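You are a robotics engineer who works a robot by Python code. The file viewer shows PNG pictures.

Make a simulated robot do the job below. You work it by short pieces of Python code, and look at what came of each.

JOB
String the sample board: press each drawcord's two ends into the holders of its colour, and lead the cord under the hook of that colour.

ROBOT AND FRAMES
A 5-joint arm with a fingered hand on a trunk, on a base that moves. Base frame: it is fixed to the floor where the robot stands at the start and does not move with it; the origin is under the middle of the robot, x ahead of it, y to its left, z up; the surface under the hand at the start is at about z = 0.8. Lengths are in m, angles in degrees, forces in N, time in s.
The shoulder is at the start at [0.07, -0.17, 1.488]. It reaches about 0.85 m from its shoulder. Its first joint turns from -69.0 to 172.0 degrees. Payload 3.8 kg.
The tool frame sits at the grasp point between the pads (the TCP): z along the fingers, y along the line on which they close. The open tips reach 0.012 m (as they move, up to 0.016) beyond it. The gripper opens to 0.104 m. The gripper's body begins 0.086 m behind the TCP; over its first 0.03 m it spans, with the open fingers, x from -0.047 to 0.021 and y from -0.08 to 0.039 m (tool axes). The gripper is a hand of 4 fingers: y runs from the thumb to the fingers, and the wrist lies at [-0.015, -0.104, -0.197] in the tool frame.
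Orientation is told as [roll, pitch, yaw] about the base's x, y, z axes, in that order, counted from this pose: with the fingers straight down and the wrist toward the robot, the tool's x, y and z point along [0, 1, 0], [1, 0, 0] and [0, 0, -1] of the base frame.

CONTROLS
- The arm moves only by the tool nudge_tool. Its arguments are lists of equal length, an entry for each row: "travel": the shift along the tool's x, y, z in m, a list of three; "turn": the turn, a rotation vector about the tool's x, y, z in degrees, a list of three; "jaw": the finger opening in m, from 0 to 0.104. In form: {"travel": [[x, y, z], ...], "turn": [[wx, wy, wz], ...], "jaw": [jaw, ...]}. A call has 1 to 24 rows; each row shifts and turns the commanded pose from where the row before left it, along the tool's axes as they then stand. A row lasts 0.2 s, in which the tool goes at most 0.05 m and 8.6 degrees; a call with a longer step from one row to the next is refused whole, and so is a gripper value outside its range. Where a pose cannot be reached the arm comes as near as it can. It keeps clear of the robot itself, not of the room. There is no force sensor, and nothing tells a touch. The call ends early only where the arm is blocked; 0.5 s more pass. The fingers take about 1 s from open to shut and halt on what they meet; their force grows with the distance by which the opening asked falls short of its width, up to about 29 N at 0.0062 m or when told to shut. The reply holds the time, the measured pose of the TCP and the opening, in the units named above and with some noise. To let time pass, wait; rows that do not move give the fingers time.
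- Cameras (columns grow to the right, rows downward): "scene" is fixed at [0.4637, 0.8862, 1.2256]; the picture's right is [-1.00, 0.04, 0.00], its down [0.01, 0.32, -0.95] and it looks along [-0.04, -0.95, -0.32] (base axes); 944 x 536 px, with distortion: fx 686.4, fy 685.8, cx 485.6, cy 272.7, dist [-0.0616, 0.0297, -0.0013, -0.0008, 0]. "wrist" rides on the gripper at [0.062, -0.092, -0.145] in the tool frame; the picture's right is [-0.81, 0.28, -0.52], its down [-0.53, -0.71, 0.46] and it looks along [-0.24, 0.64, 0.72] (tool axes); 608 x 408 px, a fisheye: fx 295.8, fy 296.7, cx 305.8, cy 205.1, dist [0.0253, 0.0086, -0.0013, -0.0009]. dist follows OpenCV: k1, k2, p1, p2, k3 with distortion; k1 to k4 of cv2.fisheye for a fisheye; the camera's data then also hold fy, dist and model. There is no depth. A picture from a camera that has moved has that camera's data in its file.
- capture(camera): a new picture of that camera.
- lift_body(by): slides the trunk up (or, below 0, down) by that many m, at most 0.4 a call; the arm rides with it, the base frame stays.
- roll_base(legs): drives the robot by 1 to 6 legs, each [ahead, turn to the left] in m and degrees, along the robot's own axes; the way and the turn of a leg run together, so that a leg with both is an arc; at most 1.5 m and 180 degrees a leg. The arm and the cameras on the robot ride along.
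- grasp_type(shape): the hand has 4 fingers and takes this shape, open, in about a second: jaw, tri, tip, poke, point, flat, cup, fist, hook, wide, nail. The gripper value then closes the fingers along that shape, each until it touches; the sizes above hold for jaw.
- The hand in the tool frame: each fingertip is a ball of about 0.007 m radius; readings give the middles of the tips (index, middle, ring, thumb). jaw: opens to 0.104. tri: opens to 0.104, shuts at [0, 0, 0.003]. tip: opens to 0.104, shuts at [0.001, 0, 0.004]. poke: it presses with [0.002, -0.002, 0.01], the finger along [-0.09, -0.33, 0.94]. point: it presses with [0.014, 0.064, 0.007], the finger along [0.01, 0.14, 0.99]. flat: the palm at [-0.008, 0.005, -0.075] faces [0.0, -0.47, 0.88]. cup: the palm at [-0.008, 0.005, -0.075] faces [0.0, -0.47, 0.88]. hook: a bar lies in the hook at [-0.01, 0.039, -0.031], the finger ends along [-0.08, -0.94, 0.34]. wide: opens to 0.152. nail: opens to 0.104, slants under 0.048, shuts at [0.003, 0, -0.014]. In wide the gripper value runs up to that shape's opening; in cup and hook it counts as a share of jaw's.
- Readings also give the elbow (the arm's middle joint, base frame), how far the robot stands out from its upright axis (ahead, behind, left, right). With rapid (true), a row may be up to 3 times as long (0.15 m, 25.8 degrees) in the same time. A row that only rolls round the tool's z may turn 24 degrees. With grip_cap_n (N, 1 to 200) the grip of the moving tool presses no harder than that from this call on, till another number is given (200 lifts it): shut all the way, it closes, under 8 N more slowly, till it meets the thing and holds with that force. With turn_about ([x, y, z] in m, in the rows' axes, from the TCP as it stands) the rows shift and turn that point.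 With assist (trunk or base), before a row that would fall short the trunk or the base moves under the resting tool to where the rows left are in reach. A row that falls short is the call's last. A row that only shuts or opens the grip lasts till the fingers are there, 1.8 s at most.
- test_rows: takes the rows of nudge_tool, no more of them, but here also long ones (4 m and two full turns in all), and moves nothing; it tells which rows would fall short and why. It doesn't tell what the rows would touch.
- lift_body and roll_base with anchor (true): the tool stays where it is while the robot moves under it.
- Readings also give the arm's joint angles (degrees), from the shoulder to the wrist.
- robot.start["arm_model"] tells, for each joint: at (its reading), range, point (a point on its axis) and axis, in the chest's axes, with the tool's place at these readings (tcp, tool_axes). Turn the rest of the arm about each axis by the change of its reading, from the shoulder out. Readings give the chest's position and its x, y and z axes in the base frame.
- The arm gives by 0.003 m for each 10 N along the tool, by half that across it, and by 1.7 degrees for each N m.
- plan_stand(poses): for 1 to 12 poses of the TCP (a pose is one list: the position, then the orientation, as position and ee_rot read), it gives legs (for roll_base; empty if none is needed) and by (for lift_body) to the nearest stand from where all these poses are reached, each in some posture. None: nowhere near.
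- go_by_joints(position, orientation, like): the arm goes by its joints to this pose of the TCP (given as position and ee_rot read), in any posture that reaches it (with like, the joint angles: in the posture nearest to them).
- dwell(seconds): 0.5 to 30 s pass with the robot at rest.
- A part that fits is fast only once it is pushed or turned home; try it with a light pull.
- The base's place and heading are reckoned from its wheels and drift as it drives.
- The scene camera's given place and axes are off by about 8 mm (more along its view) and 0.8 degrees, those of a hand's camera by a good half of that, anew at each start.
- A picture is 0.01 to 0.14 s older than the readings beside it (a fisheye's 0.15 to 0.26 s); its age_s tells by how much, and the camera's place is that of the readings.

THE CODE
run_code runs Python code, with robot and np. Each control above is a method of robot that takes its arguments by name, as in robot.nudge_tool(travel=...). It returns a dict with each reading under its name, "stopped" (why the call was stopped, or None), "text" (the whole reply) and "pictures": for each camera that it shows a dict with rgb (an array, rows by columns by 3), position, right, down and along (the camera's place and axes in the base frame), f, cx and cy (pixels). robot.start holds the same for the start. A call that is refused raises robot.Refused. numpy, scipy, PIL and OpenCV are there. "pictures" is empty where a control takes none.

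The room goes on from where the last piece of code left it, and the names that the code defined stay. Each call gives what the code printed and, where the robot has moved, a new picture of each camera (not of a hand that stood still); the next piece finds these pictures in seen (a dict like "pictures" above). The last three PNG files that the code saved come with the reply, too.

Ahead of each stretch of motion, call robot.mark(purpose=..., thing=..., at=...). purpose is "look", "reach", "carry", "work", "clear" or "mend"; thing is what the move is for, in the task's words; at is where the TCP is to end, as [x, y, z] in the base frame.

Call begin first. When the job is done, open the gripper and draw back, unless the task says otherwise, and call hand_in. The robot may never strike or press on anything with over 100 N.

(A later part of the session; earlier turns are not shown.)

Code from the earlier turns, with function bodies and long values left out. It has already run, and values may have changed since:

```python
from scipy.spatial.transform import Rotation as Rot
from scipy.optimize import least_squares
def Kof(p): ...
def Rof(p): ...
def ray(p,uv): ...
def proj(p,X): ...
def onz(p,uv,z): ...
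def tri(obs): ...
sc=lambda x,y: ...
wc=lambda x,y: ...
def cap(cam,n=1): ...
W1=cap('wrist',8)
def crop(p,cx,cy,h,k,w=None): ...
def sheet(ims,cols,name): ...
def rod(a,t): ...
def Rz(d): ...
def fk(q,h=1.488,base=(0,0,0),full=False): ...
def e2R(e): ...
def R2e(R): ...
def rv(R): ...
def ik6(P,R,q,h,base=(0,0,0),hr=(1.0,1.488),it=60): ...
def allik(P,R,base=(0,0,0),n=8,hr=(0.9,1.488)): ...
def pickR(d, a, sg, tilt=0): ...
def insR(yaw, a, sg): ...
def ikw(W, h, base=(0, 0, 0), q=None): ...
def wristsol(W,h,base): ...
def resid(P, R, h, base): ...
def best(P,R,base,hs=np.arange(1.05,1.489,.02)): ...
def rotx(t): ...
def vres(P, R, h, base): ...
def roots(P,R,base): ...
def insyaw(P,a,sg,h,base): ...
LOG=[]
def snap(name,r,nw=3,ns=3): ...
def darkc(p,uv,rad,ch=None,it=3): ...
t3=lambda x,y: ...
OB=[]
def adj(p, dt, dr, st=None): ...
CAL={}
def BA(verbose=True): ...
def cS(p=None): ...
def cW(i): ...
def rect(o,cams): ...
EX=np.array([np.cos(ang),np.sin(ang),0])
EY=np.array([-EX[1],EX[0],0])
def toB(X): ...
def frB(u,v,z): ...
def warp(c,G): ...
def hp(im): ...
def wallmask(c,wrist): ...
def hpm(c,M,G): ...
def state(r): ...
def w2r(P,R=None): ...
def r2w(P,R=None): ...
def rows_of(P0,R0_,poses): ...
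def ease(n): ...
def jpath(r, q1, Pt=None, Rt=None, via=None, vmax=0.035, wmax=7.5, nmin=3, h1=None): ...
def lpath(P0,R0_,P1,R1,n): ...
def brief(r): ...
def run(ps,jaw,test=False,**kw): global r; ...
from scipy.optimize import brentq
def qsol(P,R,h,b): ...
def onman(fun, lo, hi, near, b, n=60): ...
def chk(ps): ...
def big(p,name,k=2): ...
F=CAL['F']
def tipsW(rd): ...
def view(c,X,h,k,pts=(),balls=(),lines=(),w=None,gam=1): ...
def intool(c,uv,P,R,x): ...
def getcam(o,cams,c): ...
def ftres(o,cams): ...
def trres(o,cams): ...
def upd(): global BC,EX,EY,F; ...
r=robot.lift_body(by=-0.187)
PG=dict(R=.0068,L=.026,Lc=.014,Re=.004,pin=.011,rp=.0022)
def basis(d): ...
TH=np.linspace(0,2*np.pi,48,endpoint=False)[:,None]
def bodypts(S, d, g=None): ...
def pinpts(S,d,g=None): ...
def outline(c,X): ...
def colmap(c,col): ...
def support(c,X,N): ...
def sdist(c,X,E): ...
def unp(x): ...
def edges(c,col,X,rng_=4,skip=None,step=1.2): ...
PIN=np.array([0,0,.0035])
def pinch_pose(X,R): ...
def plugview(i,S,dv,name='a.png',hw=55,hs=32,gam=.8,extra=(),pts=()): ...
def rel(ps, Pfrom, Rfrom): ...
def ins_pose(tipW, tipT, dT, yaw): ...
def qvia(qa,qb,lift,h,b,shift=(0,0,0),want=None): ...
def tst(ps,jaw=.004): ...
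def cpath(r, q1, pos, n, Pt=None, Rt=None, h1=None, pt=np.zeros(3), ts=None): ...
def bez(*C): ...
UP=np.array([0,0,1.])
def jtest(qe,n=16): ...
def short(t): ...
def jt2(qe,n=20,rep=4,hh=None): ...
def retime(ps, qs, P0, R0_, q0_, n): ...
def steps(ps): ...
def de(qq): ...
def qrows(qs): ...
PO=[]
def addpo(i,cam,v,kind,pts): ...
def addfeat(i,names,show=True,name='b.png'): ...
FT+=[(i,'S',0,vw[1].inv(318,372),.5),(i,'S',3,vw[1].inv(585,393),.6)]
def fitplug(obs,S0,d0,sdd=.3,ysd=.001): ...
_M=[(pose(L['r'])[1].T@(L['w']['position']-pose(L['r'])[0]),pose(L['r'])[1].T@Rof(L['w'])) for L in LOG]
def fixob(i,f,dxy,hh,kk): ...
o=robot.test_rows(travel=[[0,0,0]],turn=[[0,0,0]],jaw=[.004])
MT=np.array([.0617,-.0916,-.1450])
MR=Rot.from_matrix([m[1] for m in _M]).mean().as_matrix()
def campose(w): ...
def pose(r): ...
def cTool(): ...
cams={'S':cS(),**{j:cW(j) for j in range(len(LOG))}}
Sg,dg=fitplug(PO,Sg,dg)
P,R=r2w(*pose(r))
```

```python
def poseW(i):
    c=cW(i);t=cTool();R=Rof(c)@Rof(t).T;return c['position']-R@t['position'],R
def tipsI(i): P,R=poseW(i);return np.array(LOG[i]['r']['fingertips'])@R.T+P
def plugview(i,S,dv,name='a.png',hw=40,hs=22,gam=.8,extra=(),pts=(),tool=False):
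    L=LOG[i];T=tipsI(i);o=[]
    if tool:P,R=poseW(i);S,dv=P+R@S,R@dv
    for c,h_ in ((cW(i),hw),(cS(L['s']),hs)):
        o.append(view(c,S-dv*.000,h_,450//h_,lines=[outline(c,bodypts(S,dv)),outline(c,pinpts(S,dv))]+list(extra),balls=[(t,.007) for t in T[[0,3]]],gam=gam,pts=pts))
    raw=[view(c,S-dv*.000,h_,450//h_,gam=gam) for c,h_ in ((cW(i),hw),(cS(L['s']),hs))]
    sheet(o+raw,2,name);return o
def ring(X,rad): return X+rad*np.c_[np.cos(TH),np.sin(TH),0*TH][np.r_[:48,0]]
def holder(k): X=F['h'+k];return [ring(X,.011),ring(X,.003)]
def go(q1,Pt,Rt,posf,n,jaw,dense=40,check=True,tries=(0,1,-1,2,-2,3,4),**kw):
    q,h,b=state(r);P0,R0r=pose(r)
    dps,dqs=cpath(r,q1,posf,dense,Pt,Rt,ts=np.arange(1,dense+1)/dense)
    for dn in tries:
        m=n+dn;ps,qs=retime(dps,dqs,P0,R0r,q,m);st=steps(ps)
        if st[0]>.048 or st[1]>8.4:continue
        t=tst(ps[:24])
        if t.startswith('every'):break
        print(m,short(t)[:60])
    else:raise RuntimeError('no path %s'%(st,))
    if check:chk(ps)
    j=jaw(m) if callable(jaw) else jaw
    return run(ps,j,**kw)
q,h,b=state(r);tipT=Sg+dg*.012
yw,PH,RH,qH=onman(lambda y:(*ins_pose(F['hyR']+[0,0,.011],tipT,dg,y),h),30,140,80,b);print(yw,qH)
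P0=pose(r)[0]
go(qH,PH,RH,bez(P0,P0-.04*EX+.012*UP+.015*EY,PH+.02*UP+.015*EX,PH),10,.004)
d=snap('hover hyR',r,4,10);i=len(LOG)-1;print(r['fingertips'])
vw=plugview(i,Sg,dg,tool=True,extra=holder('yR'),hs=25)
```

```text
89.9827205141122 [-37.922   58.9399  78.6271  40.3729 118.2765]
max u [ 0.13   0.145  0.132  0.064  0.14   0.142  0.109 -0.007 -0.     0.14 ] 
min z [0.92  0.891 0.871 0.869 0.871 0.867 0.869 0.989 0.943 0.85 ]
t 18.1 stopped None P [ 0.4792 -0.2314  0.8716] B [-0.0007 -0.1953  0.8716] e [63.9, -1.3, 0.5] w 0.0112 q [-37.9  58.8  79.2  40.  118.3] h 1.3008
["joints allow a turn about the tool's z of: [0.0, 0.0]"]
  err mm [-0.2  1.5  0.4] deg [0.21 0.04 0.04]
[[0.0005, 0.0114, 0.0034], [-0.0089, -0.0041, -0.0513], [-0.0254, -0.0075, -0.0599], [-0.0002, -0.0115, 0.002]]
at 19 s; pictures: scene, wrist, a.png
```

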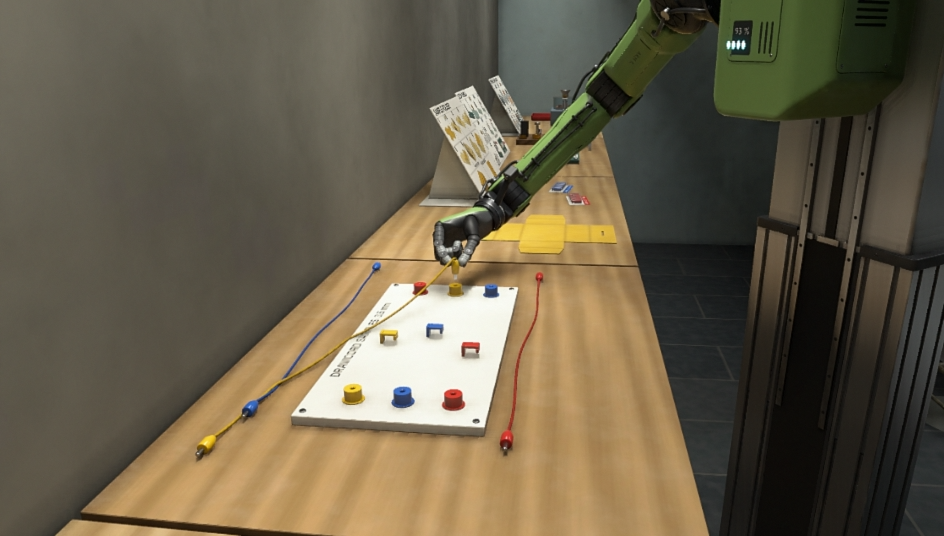

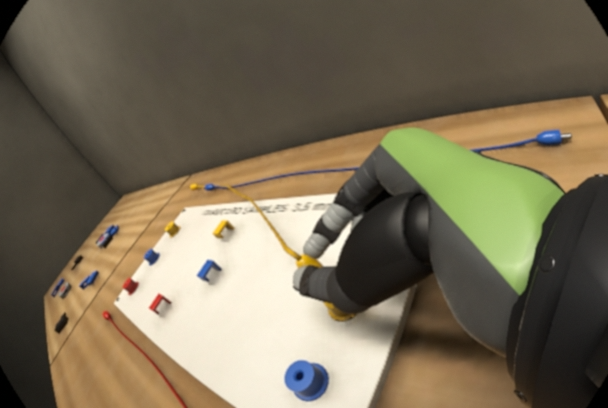

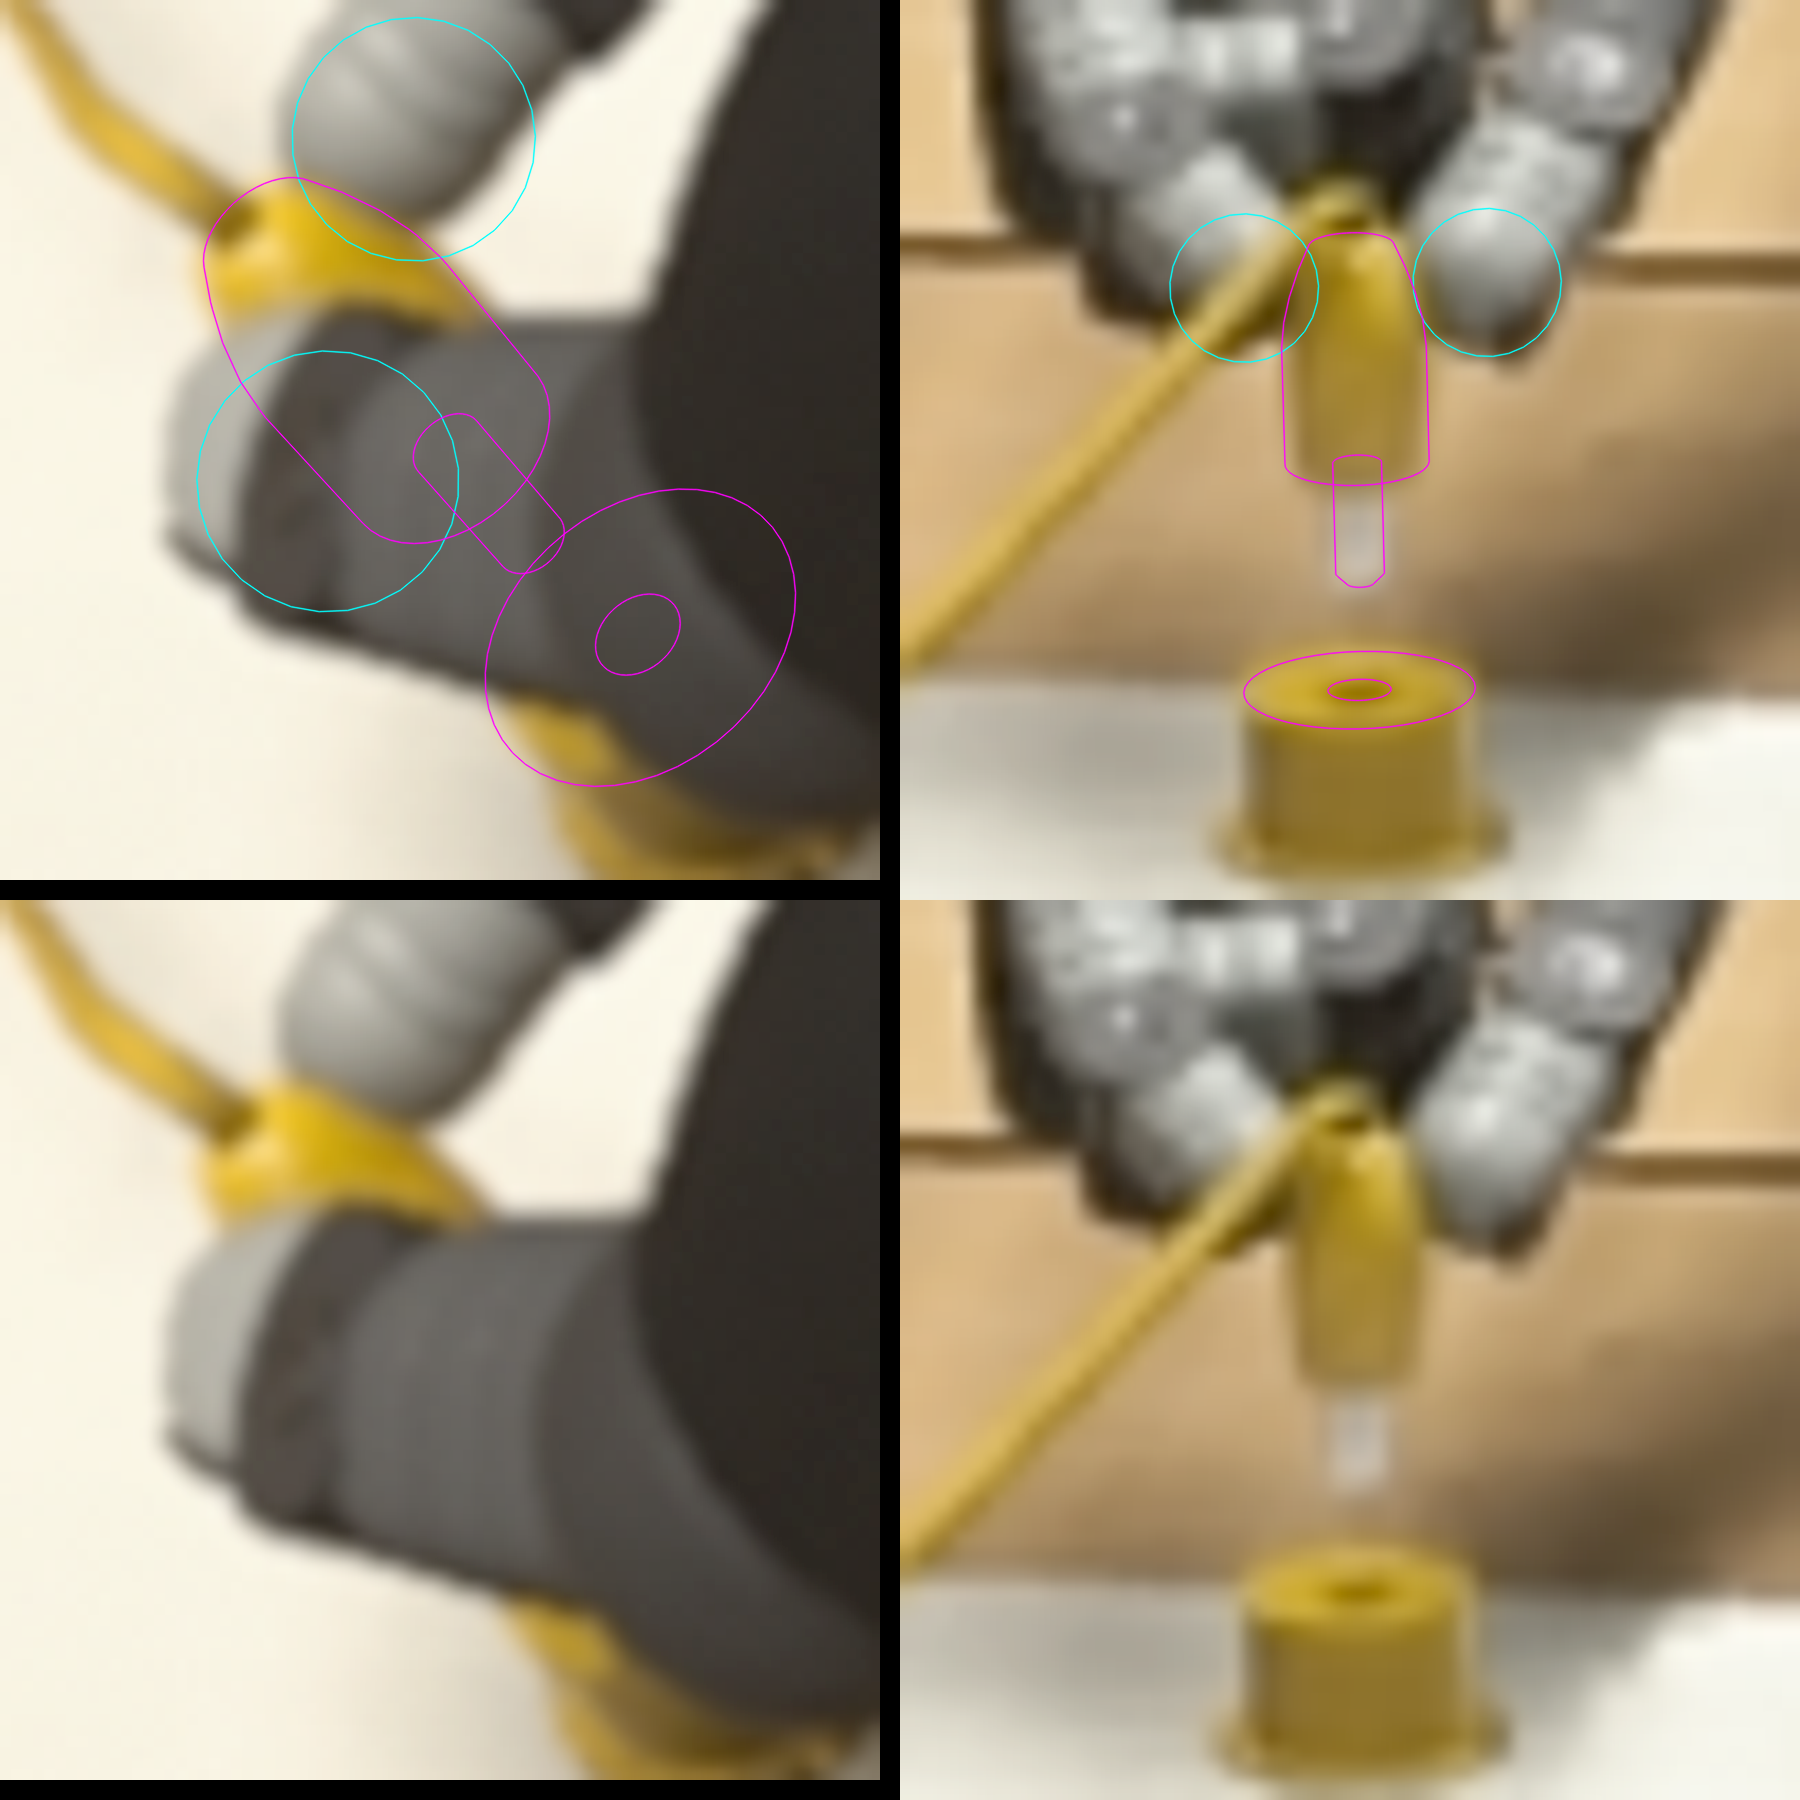

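```python
PROF=np.array([[0,.0060],[.004,.0063],[.008,.0066],[.011,.0067],[.014,.0064],[.017,.0056],[.0195,.0047],[.0215,.0038]])
def bodypts(S,d,g=None):
    e1,e2=basis(d);c=np.cos(TH)*e1+np.sin(TH)*e2;return np.vstack([S-d*s_+r_*c for s_,r_ in PROF])
PO7=[];_PO=PO;PO=PO7
addpo(i,'W',vw[0],'tail',[(243,228)]);addpo(i,'W',vw[0],'edge',[(290,180),(340,195),(400,222),(450,262),(490,305),(200,262),(218,312)])
addpo(i,'S',vw[1],'tail',[(452,232)]);addpo(i,'S',vw[1],'edge',[(388,360),(396,460),(527,340),(522,440),(515,478),(458,492)]);addpo(i,'S',vw[1],'tip',[(459,588)]);addpo(i,'S',vw[1],'pin',[(458,530)])
addfeat(i,['hbR']);FT+=[(i,'S',3,vw[1].inv(585,277),.6)]
BA();upd()
def fitplug(obs,S0,d0,sdd=.3,ysd=.001):
    li=sorted({o[0] for o in obs if o[1]=='S'});e1,e2=basis(d0);PW={j:poseW(j) for j in {o[0] for o in obs}};ct,cs_=cTool(),cS()
    def un(x):d=d0+x[3]*e1+x[4]*e2;return x[:3],d/np.linalg.norm(d)
    def f(x):
        S,d=un(x);out=[]
        for j,cam in sorted({o[:2] for o in obs}):
            P,R=PW[j]
            if cam=='W':c=ct;Sw,dw=S,d;off=0
            else:
                c=cs_;Sw,dw=P+R@S,R@d;off=x[5+2*li.index(j):7+2*li.index(j)]
            for kind in ('edge','tail','tip','pin','sh'):
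                U=np.array([o[3] for o in obs if o[:3]==(j,cam,kind)])
                if not len(U):continue
                U=U+off;sd=.5 if cam=='W' else .3
                if kind=='edge':out+=list(sdist(c,bodypts(Sw,dw),U)/sd)
                elif kind=='pin':
                    a,b_=proj(c,[Sw,Sw+dw*.012]);n=np.array([b_[1]-a[1],a[0]-b_[0]]);n/=np.linalg.norm(n);out+=list((U-a)@n/(sd*.6))
                else:out+=list(((proj(c,Sw+dw*{'tail':-PG['L'],'tip':PG['pin']-.0003,'sh':0}[kind])-U)/(sd*(1.6 if kind=='tail' else .8))).ravel())
        t=(PIN-S)@d;ax=S+d*t
        return np.r_[out,x[5:]/.3,x[3:5]/sdd,ax[1]/ysd,np.linalg.norm((ax-PIN)[[0,2]])/.003]
    sol=least_squares(f,np.r_[S0,0,0,np.zeros(2*len(li))],x_scale=np.r_[[1e-3]*3,.05,.05,[.5]*2*len(li)],loss='soft_l1',f_scale=1.5);S,d=un(sol.x)
    C=np.linalg.inv(sol.jac.T@sol.jac);Jt=np.c_[np.eye(3),.012*e1,.012*e2];sd=np.sqrt(np.diag(Jt@C[:5,:5]@Jt.T))
    t=(PIN-S)@d;print('S',S,'d',d,'a',round(np.degrees(np.arctan2(abs(d[0]),d[2])),1),'tip',S+d*.012,'sd',(sd*1e3).round(1),'pinch',round(-t*1e3,1),'axis off',((S+d*t-PIN)*1e3).round(1),'cost',round(sol.cost,1),'off',sol.x[5:].round(1));return S,d
def report(i,S,dv,k):
    P,R=poseW(i);e=P+R@(S+dv*.012)-F['h'+k];dw=R@dv;print('tip-hole (u,v,z) mm',np.round([e@EX*1e3,e@EY*1e3,e[2]*1e3],1),'tilt deg',np.degrees([dw@EX,dw@EY]).round(1));return e
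for ob in (_PO,PO7,_PO+PO7):
    S_,d_=fitplug(ob,Sg,dg);report(i,S_,d_,'yR')
Sg,dg=S_,d_
vw2=plugview(i,Sg,dg,tool=True,extra=holder('yR'),hs=25)
ct=cTool();sheet([view(dict(ct,rgb=LOG[j]['w']['rgb']),Sg-dg*.012,24,14,lines=[outline(ct,bodypts(Sg,dg))],gam=.7) for j in (5,6,7)],3,'c.png')
```

```text
hbR [ 1.2 -0.3] 
cost 29.293397845732002 33 S [ 0.0028 -0.0005  0.0038 -0.0035 -0.0081  0.009 ] W [-0.0043 -0.0025  0.0036 -0.0053 -0.0025  0.0037] sdW [0.0007 0.0007 0.0007 0.0019 0.0022 0.0019] 
zh 0.8307376090999511 0.0005599026841624367 zs 0.8163000189846622 st [[ 0.      0.     -0.    ]
 [-0.0032 -0.0011  0.0034]]
{'hrR': [0.539, -0.2353], 'hyR': [0.4782, -0.2256], 'hbR': [0.4174, -0.2158], 'hyL': [0.5999, 0.139], 'hbL': [0.5391, 0.1488], 'hrL': [0.4783, 0.1587], 's1': [0.5852, -0.2768], 's2': [0.3811, -0.2441], 's3': [0.6572, 0.1635], 's4': [0.4523, 0.1964]} [0.0013 0.0013]
big []
n {0: [0.0, -0.1, -0.0, -0.2, -0.1, 0.8], 1: [-0.3, -0.2, 0.2, -0.0, -0.9, 0.0], 2: [0.3, 0.0, 0.4, 0.4, 2.3, -1.8], 3: [0.1, -0.1, -0.2, 0.4, 0.4, -0.1], 6: [-0.0, 0.3, -0.2, -0.7, -1.1, 0.7], 7: [-0.2, 0.1, -0.0, -0.2, -0.5, 0.3]}
S [-0.0126  0.0013  0.0143] d [-0.9064 -0.0141  0.4221] a 65.0 tip [-0.0235  0.0011  0.0193] sd [0.7 0.6 0.8] pinch 16.0 axis off [1.8 1.5 4. ] cost 9.1 off [-0.  -0.2]
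tip-hole (u,v,z) mm [-0.3  1.7 11.2] tilt deg [ 0.7 -1. ]
S [-0.0128  0.0013  0.0136] d [-0.9181 -0.0041  0.3963] a 66.6 tip [-0.0238  0.0012  0.0184] sd [0.7 0.5 1.1] pinch 15.7 axis off [1.7 1.3 3.9] cost 7.9 off [-0.2 -0.3]
tip-hole (u,v,z) mm [-0.1  0.8 11.4] tilt deg [ 1.5 -2.5]
S [-0.0128  0.0014  0.0141] d [-0.9127 -0.0089  0.4086] a 65.9 tip [-0.0237  0.0013  0.019 ] sd [0.5 0.4 0.6] pinch 16.0 axis off [1.8 1.6 4.1] cost 15.5 off [-0.1 -0.3 -0.3 -0.2]
tip-hole (u,v,z) mm [-0.1  1.4 11.1] tilt deg [ 1.1 -1.8]
at 19 s; pictures: b.png, a.png
```

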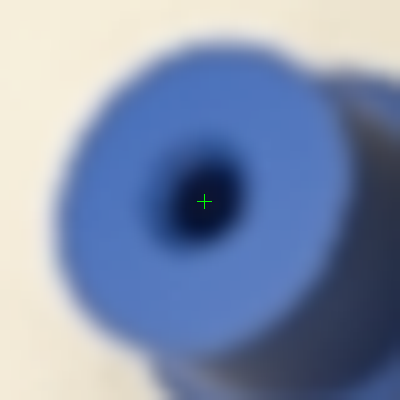

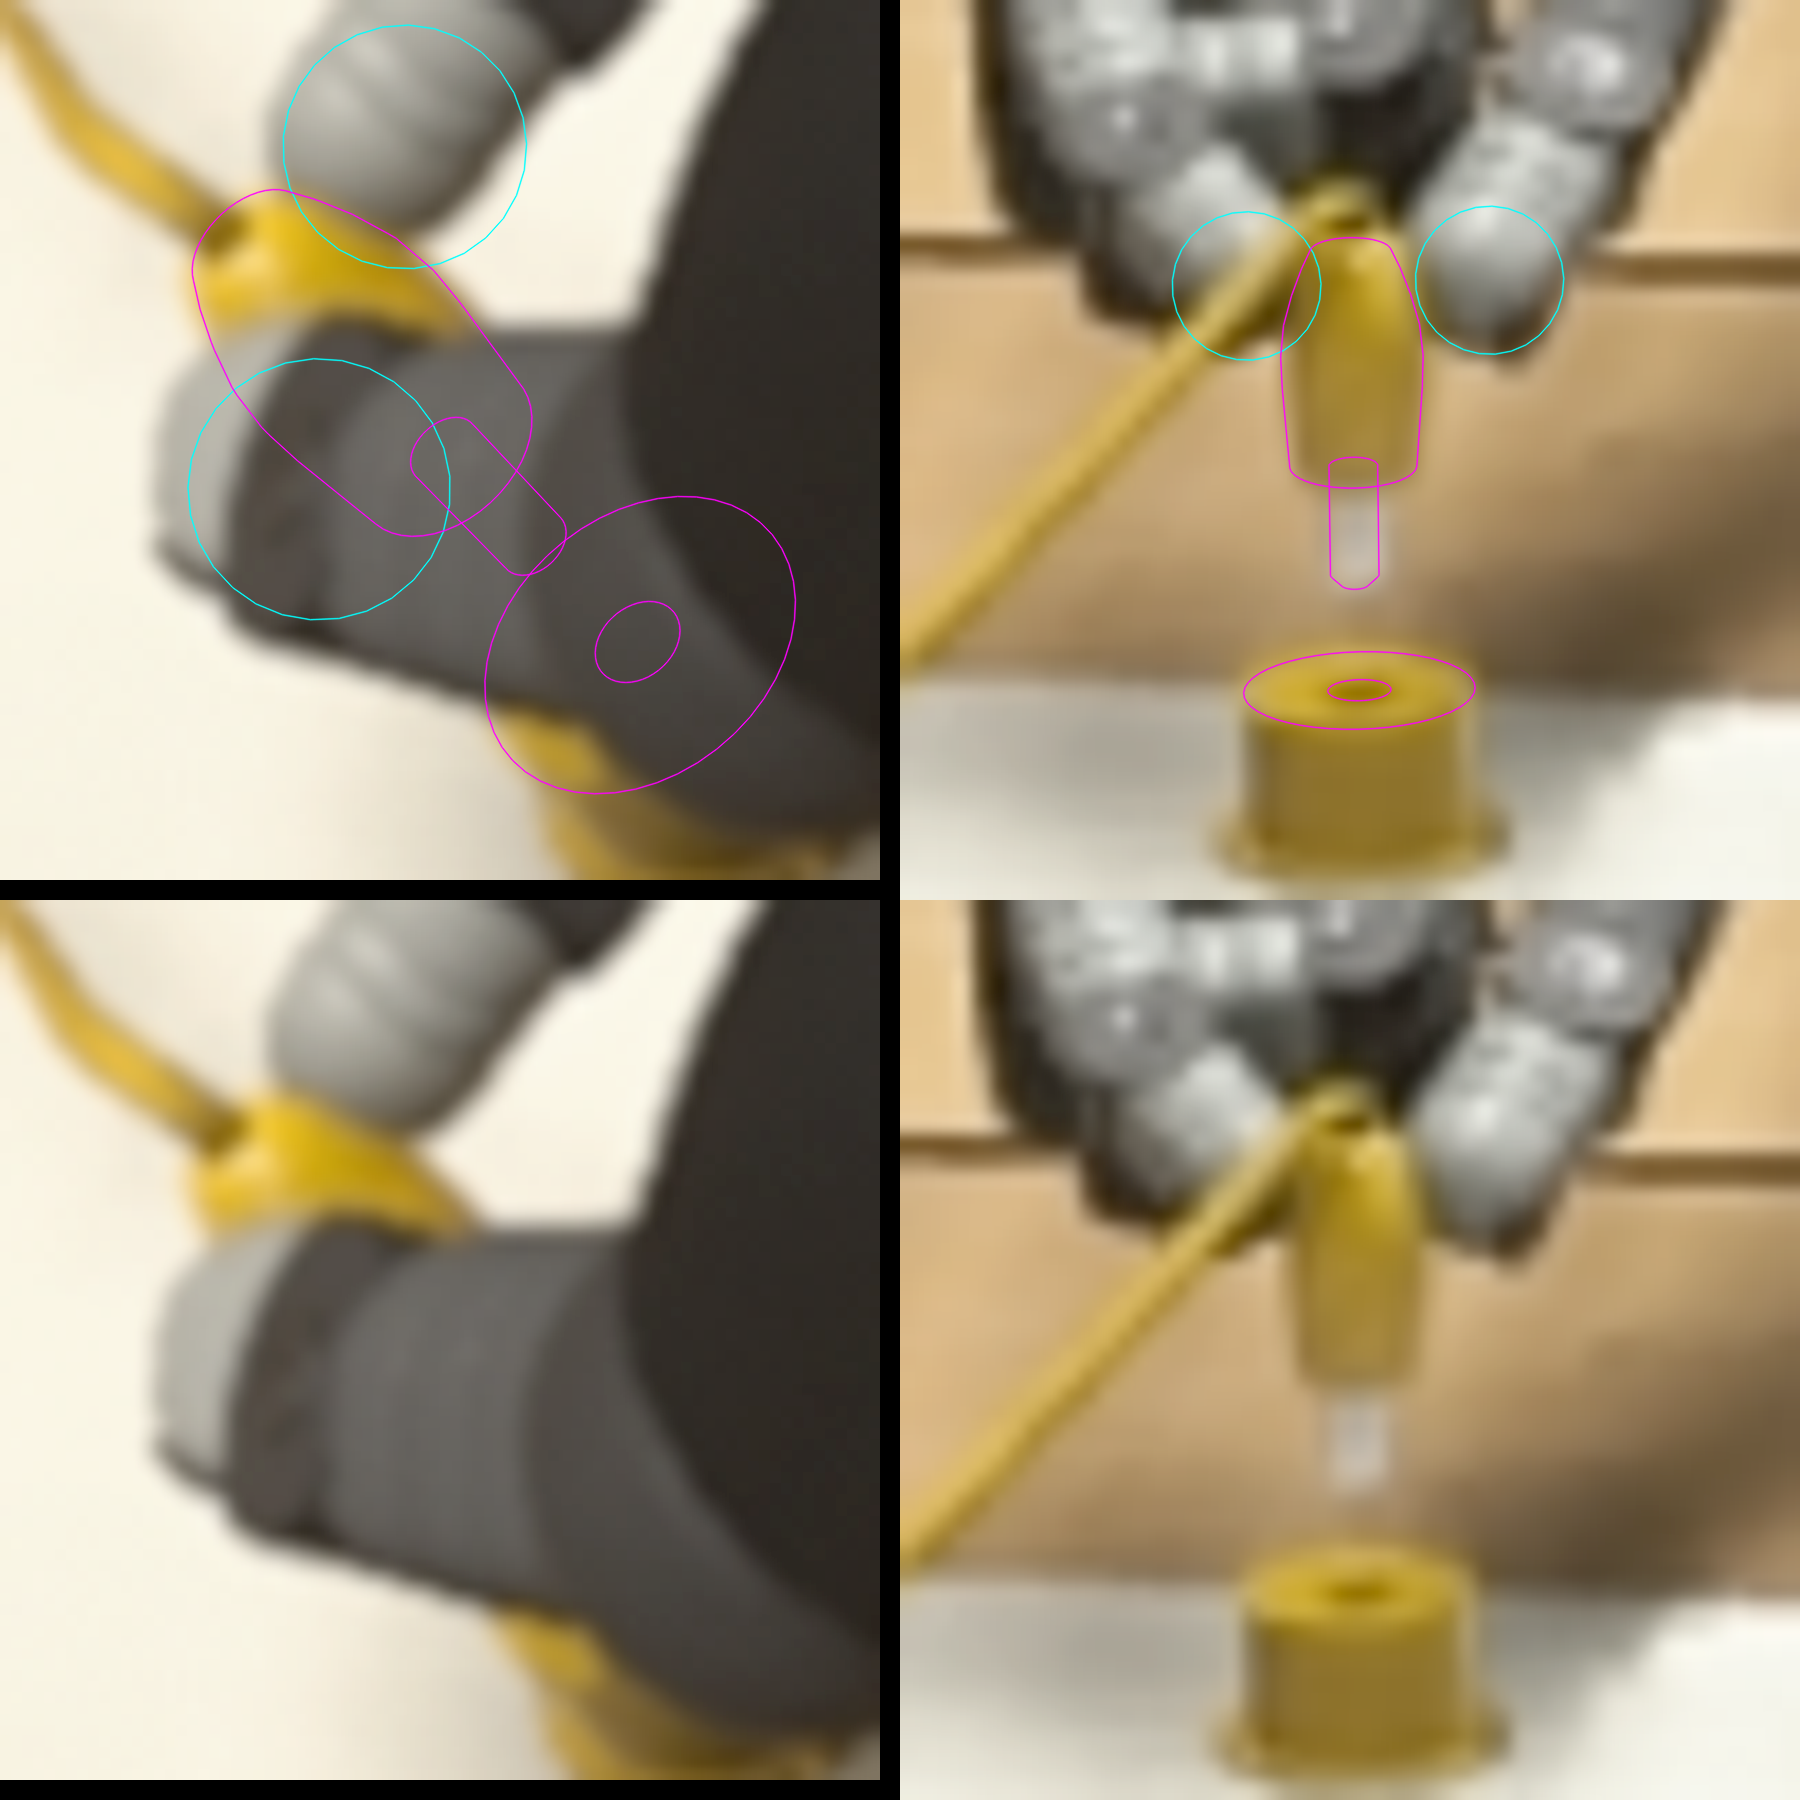

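```python
def ins_path(i,S,dv,k,zs,lat=None,fixtilt=1.):
    # poses that keep the plug upright over holder k, tip at heights zs over the mouth; relative to the pose seen in snapshot i
    q,h,b=state(r);Pv,Rv=w2r(*poseW(i));tip=S+dv*.012
    dw=poseW(i)[1]@dv;out=[];e0=poseW(i)[0]+poseW(i)[1]@tip-F['h'+k];yaw=np.degrees(np.arctan2(Rv[1,2],Rv[0,2]))
    e_now=qsol(Pv,Rv,h,b)[0]
    for n,z in enumerate(zs):
        fr=1 if lat is None else lat[n]
        X=F['h'+k]+np.r_[e0[:2]*(1-fr),z]
        dd=dv*fr*fixtilt+(1-fr*fixtilt)*(poseW(i)[1].T@[0,0,-1.]);dd/=np.linalg.norm(dd)
        fun=lambda y:ins_pose(X,tip,dd,y)
        y=brentq(lambda y:qsol(*fun(y),h,b)[0]-e_now,yaw-14,yaw+14);yaw=y;out.append(fun(y))
    return rel(out,Pv,Rv)
robot.mark(purpose='work',thing='yellow drawcord, right end into its holder',at=(pose(r)[0]-[0,0,.023]).round(3).tolist())
ps=ins_path(i,Sg,dg,'yR',[.009,.006,.003,.001],lat=[.4,.8,1,1],fixtilt=.7);print(steps(ps),tst(ps))
run(ps,.004)
d=snap('mouth hyR',r,4,10);i=len(LOG)-1;addfeat(i,['hbR'],show=False);BA(False);upd();report(i,Sg,dg,'yR')
vw=plugview(i,Sg,dg,tool=True,extra=holder('yR'),hs=25)
```

```text
(np.float64(0.0032), np.float64(1.12)) every row is in reach
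t 19.9 stopped None P [ 0.4788 -0.2322  0.8623] B [-0.0012 -0.196   0.8623] e [65.0, -0.9, -2.6] w 0.0112 q [-36.7  56.1  77.5  39.6 118.5] h 1.3008
["joints allow a turn about the tool's z of: [0.0, 0.0]"]
  err mm [-0.2  1.2  1. ] deg [-0.01 -0.04 -0.05]
hbR [-3.4  0.5] 
tip-hole (u,v,z) mm [ 0.7 -0.1  1.1] tilt deg [ 0.4 -0.7]
at 20 s; pictures: scene, wrist, a.png
```

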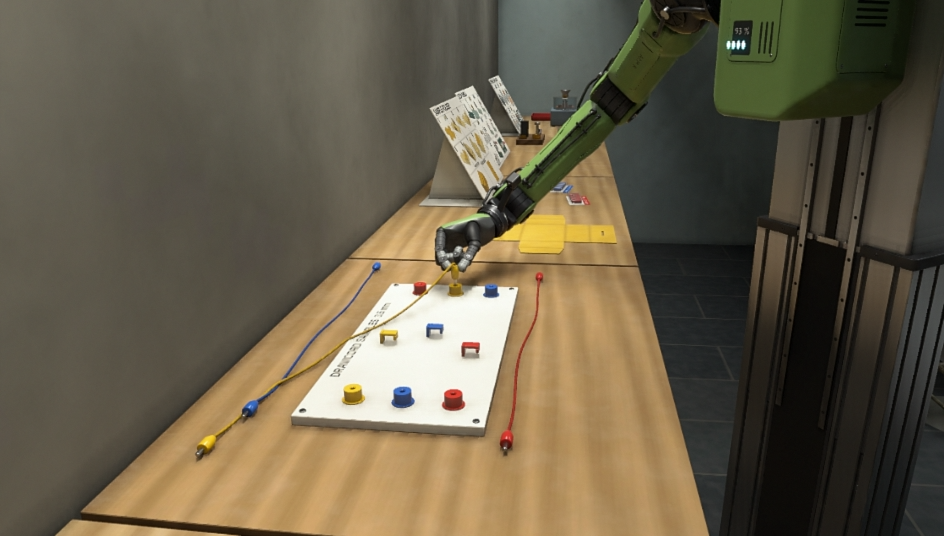

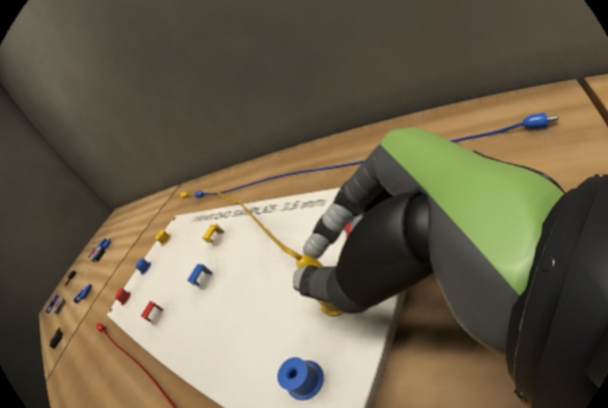

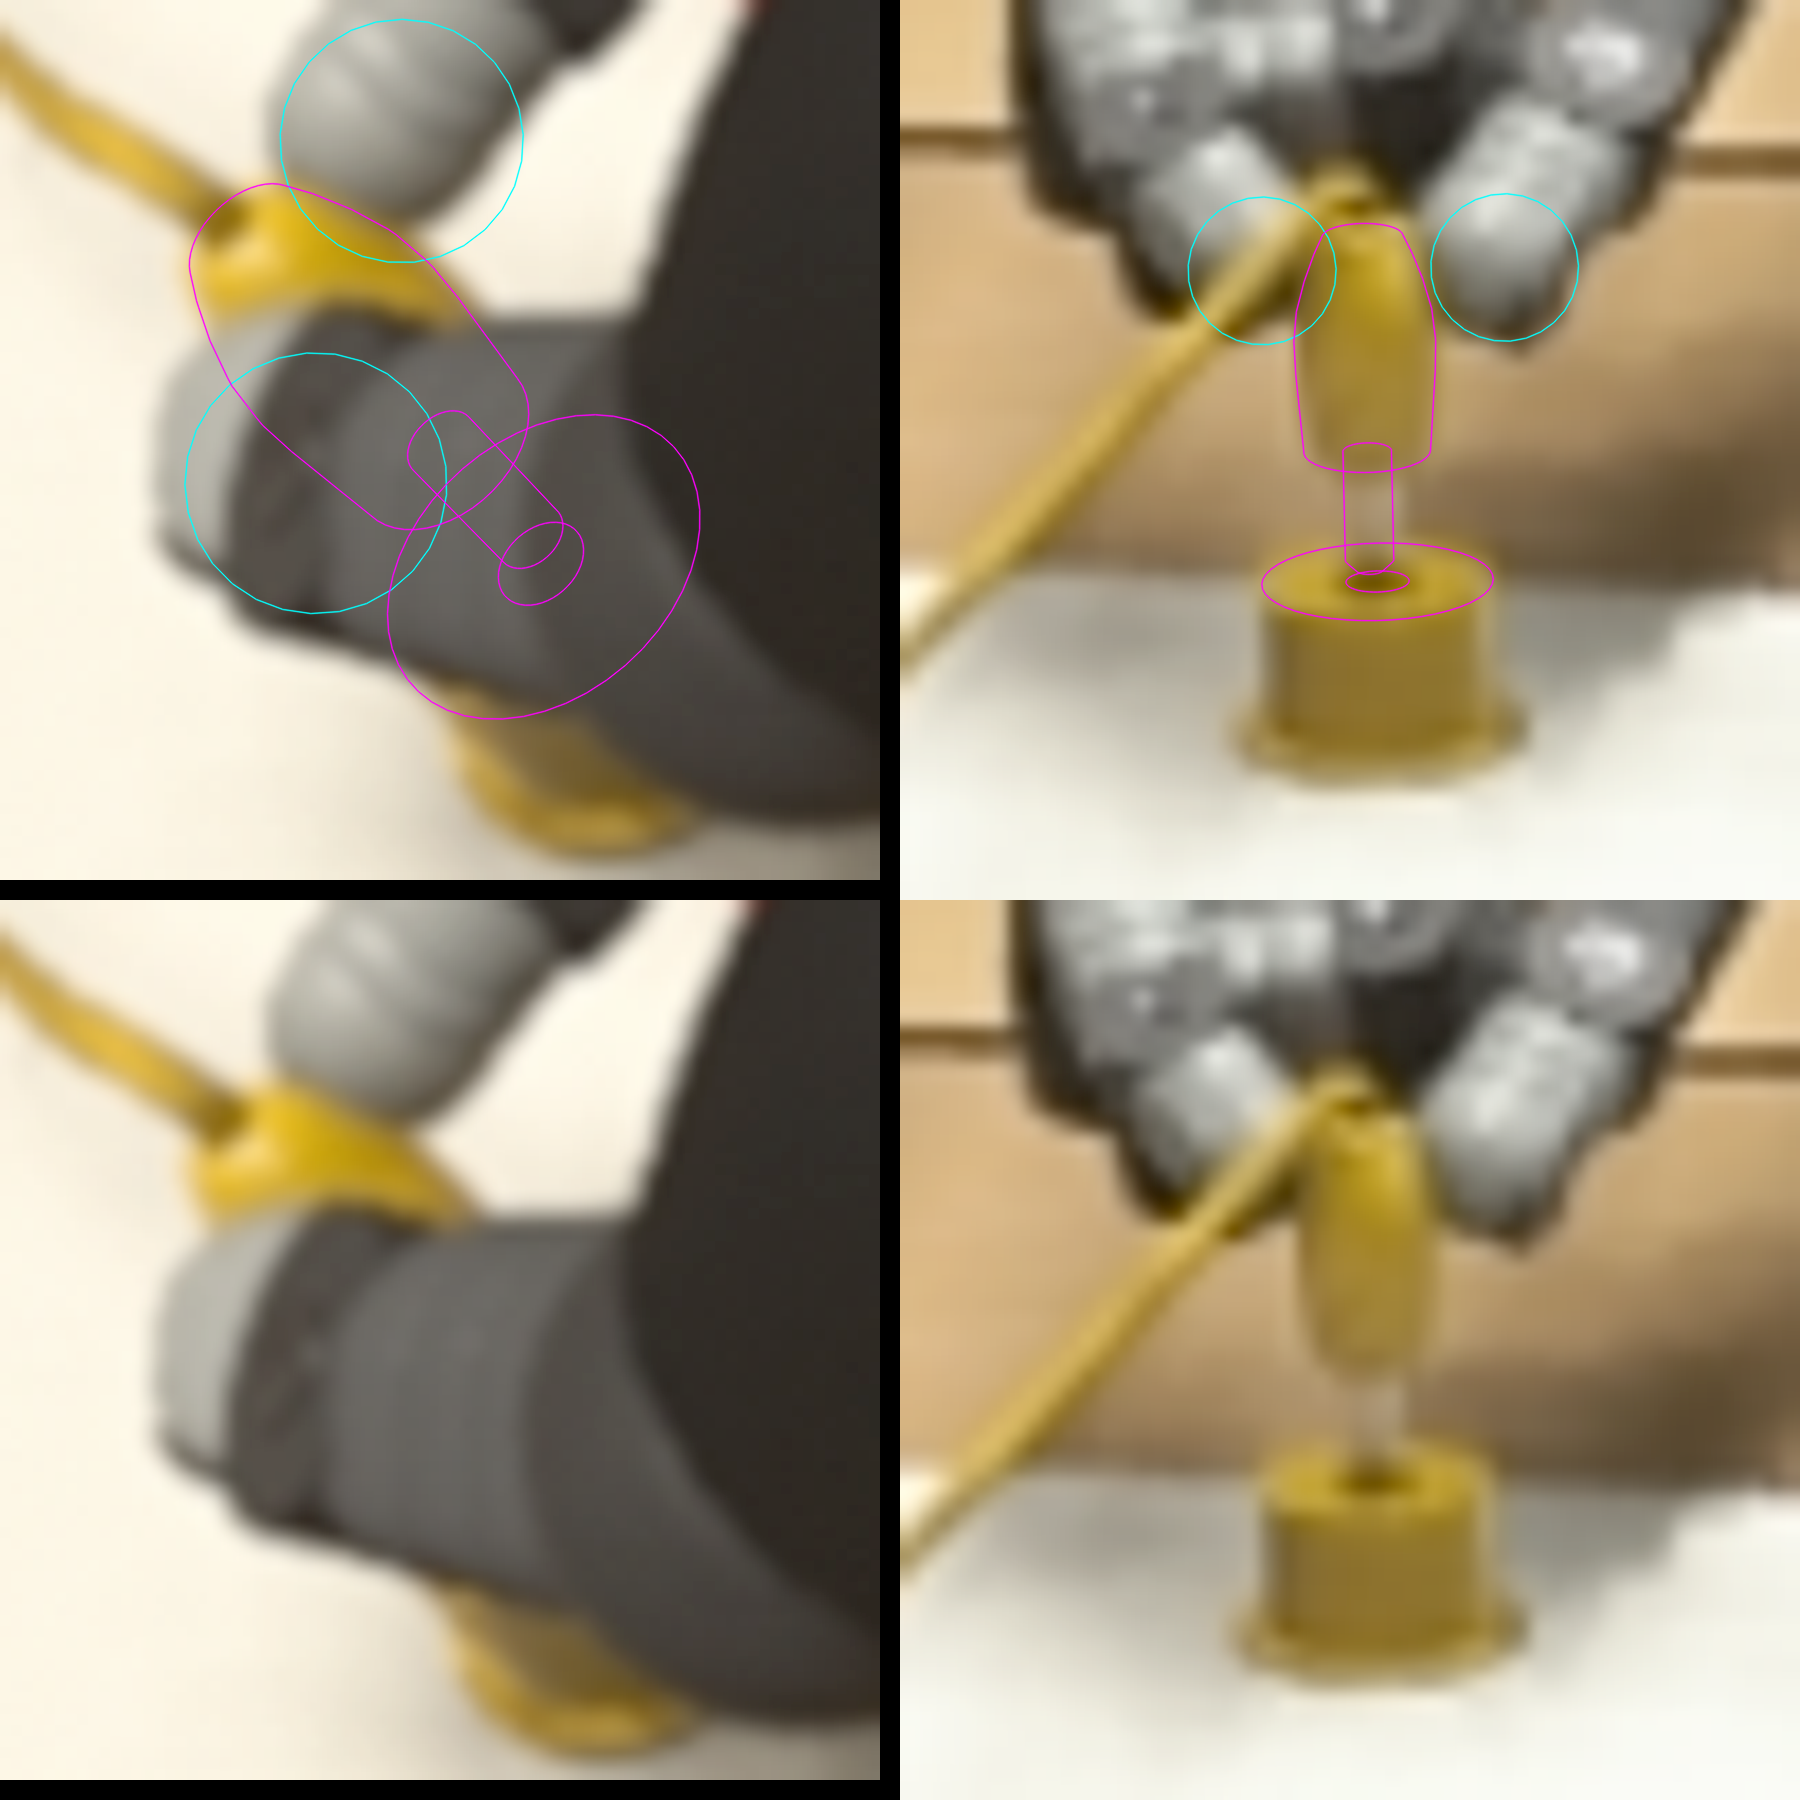

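```python
Pb,Rb=poseW(i)
ps=ins_path(i,Sg,dg,'yR',[-.001,-.003,-.005,-.007,-.009,-.011,-.0125,-.014],lat=[.6]*8,fixtilt=.8);print(steps(ps),tst(ps))
run(ps,.004)
d=snap('pressed hyR',r,4,10);i=len(LOG)-1;addfeat(i,['hbR'],show=False)
def relocal(i):
    # pose noise of one picture from its features, the rest of the calibration fixed
    ob=[o for o in OB if o[0]==i];L=LOG[i];st=CAL['st'][L['stand']]
    f=lambda n:np.r_[np.ravel([(proj(adj(L['w'],CAL['W'][:3]+n[:3],CAL['W'][3:]+n[3:],st),F[o[1]])-o[2])/.4 for o in ob]),n/np.array([.001]*3+[.0015]*3)]
    CAL['n'][i]=least_squares(f,np.zeros(6),x_scale=1e-3,loss='soft_l1',f_scale=2).x
relocal(i);report(i,Sg,dg,'yR');print(r['fingertips'])
vw=plugview(i,Sg,dg,tool=True,extra=holder('yR'),hs=25)
```

```text
(np.float64(0.0022), np.float64(0.7)) every row is in reach
t 21.9 stopped None P [ 0.4785 -0.2339  0.8471] B [-0.001  -0.1981  0.8471] e [65.5, -0.6, -5.9] w 0.0051 q [-35.5  52.6  76.3  38.2 117.2] h 1.3008
["joints allow a turn about the tool's z of: [0.0, 0.0]"]
  err mm [ 0.5 -1.9 -0.1] deg [-0.01 -0.1  -0.07]
hbR [-0.5 -1.4] 
tip-hole (u,v,z) mm [ -0.2  -1.1 -13.9] tilt deg [ 0.2 -0.3]
[[0.0016, 0.0088, 0.004], [-0.0083, -0.0045, -0.0463], [-0.025, -0.0065, -0.0564], [-0.0004, -0.0078, 0.0019]]
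at 22 s; pictures: scene, wrist, a.png
```

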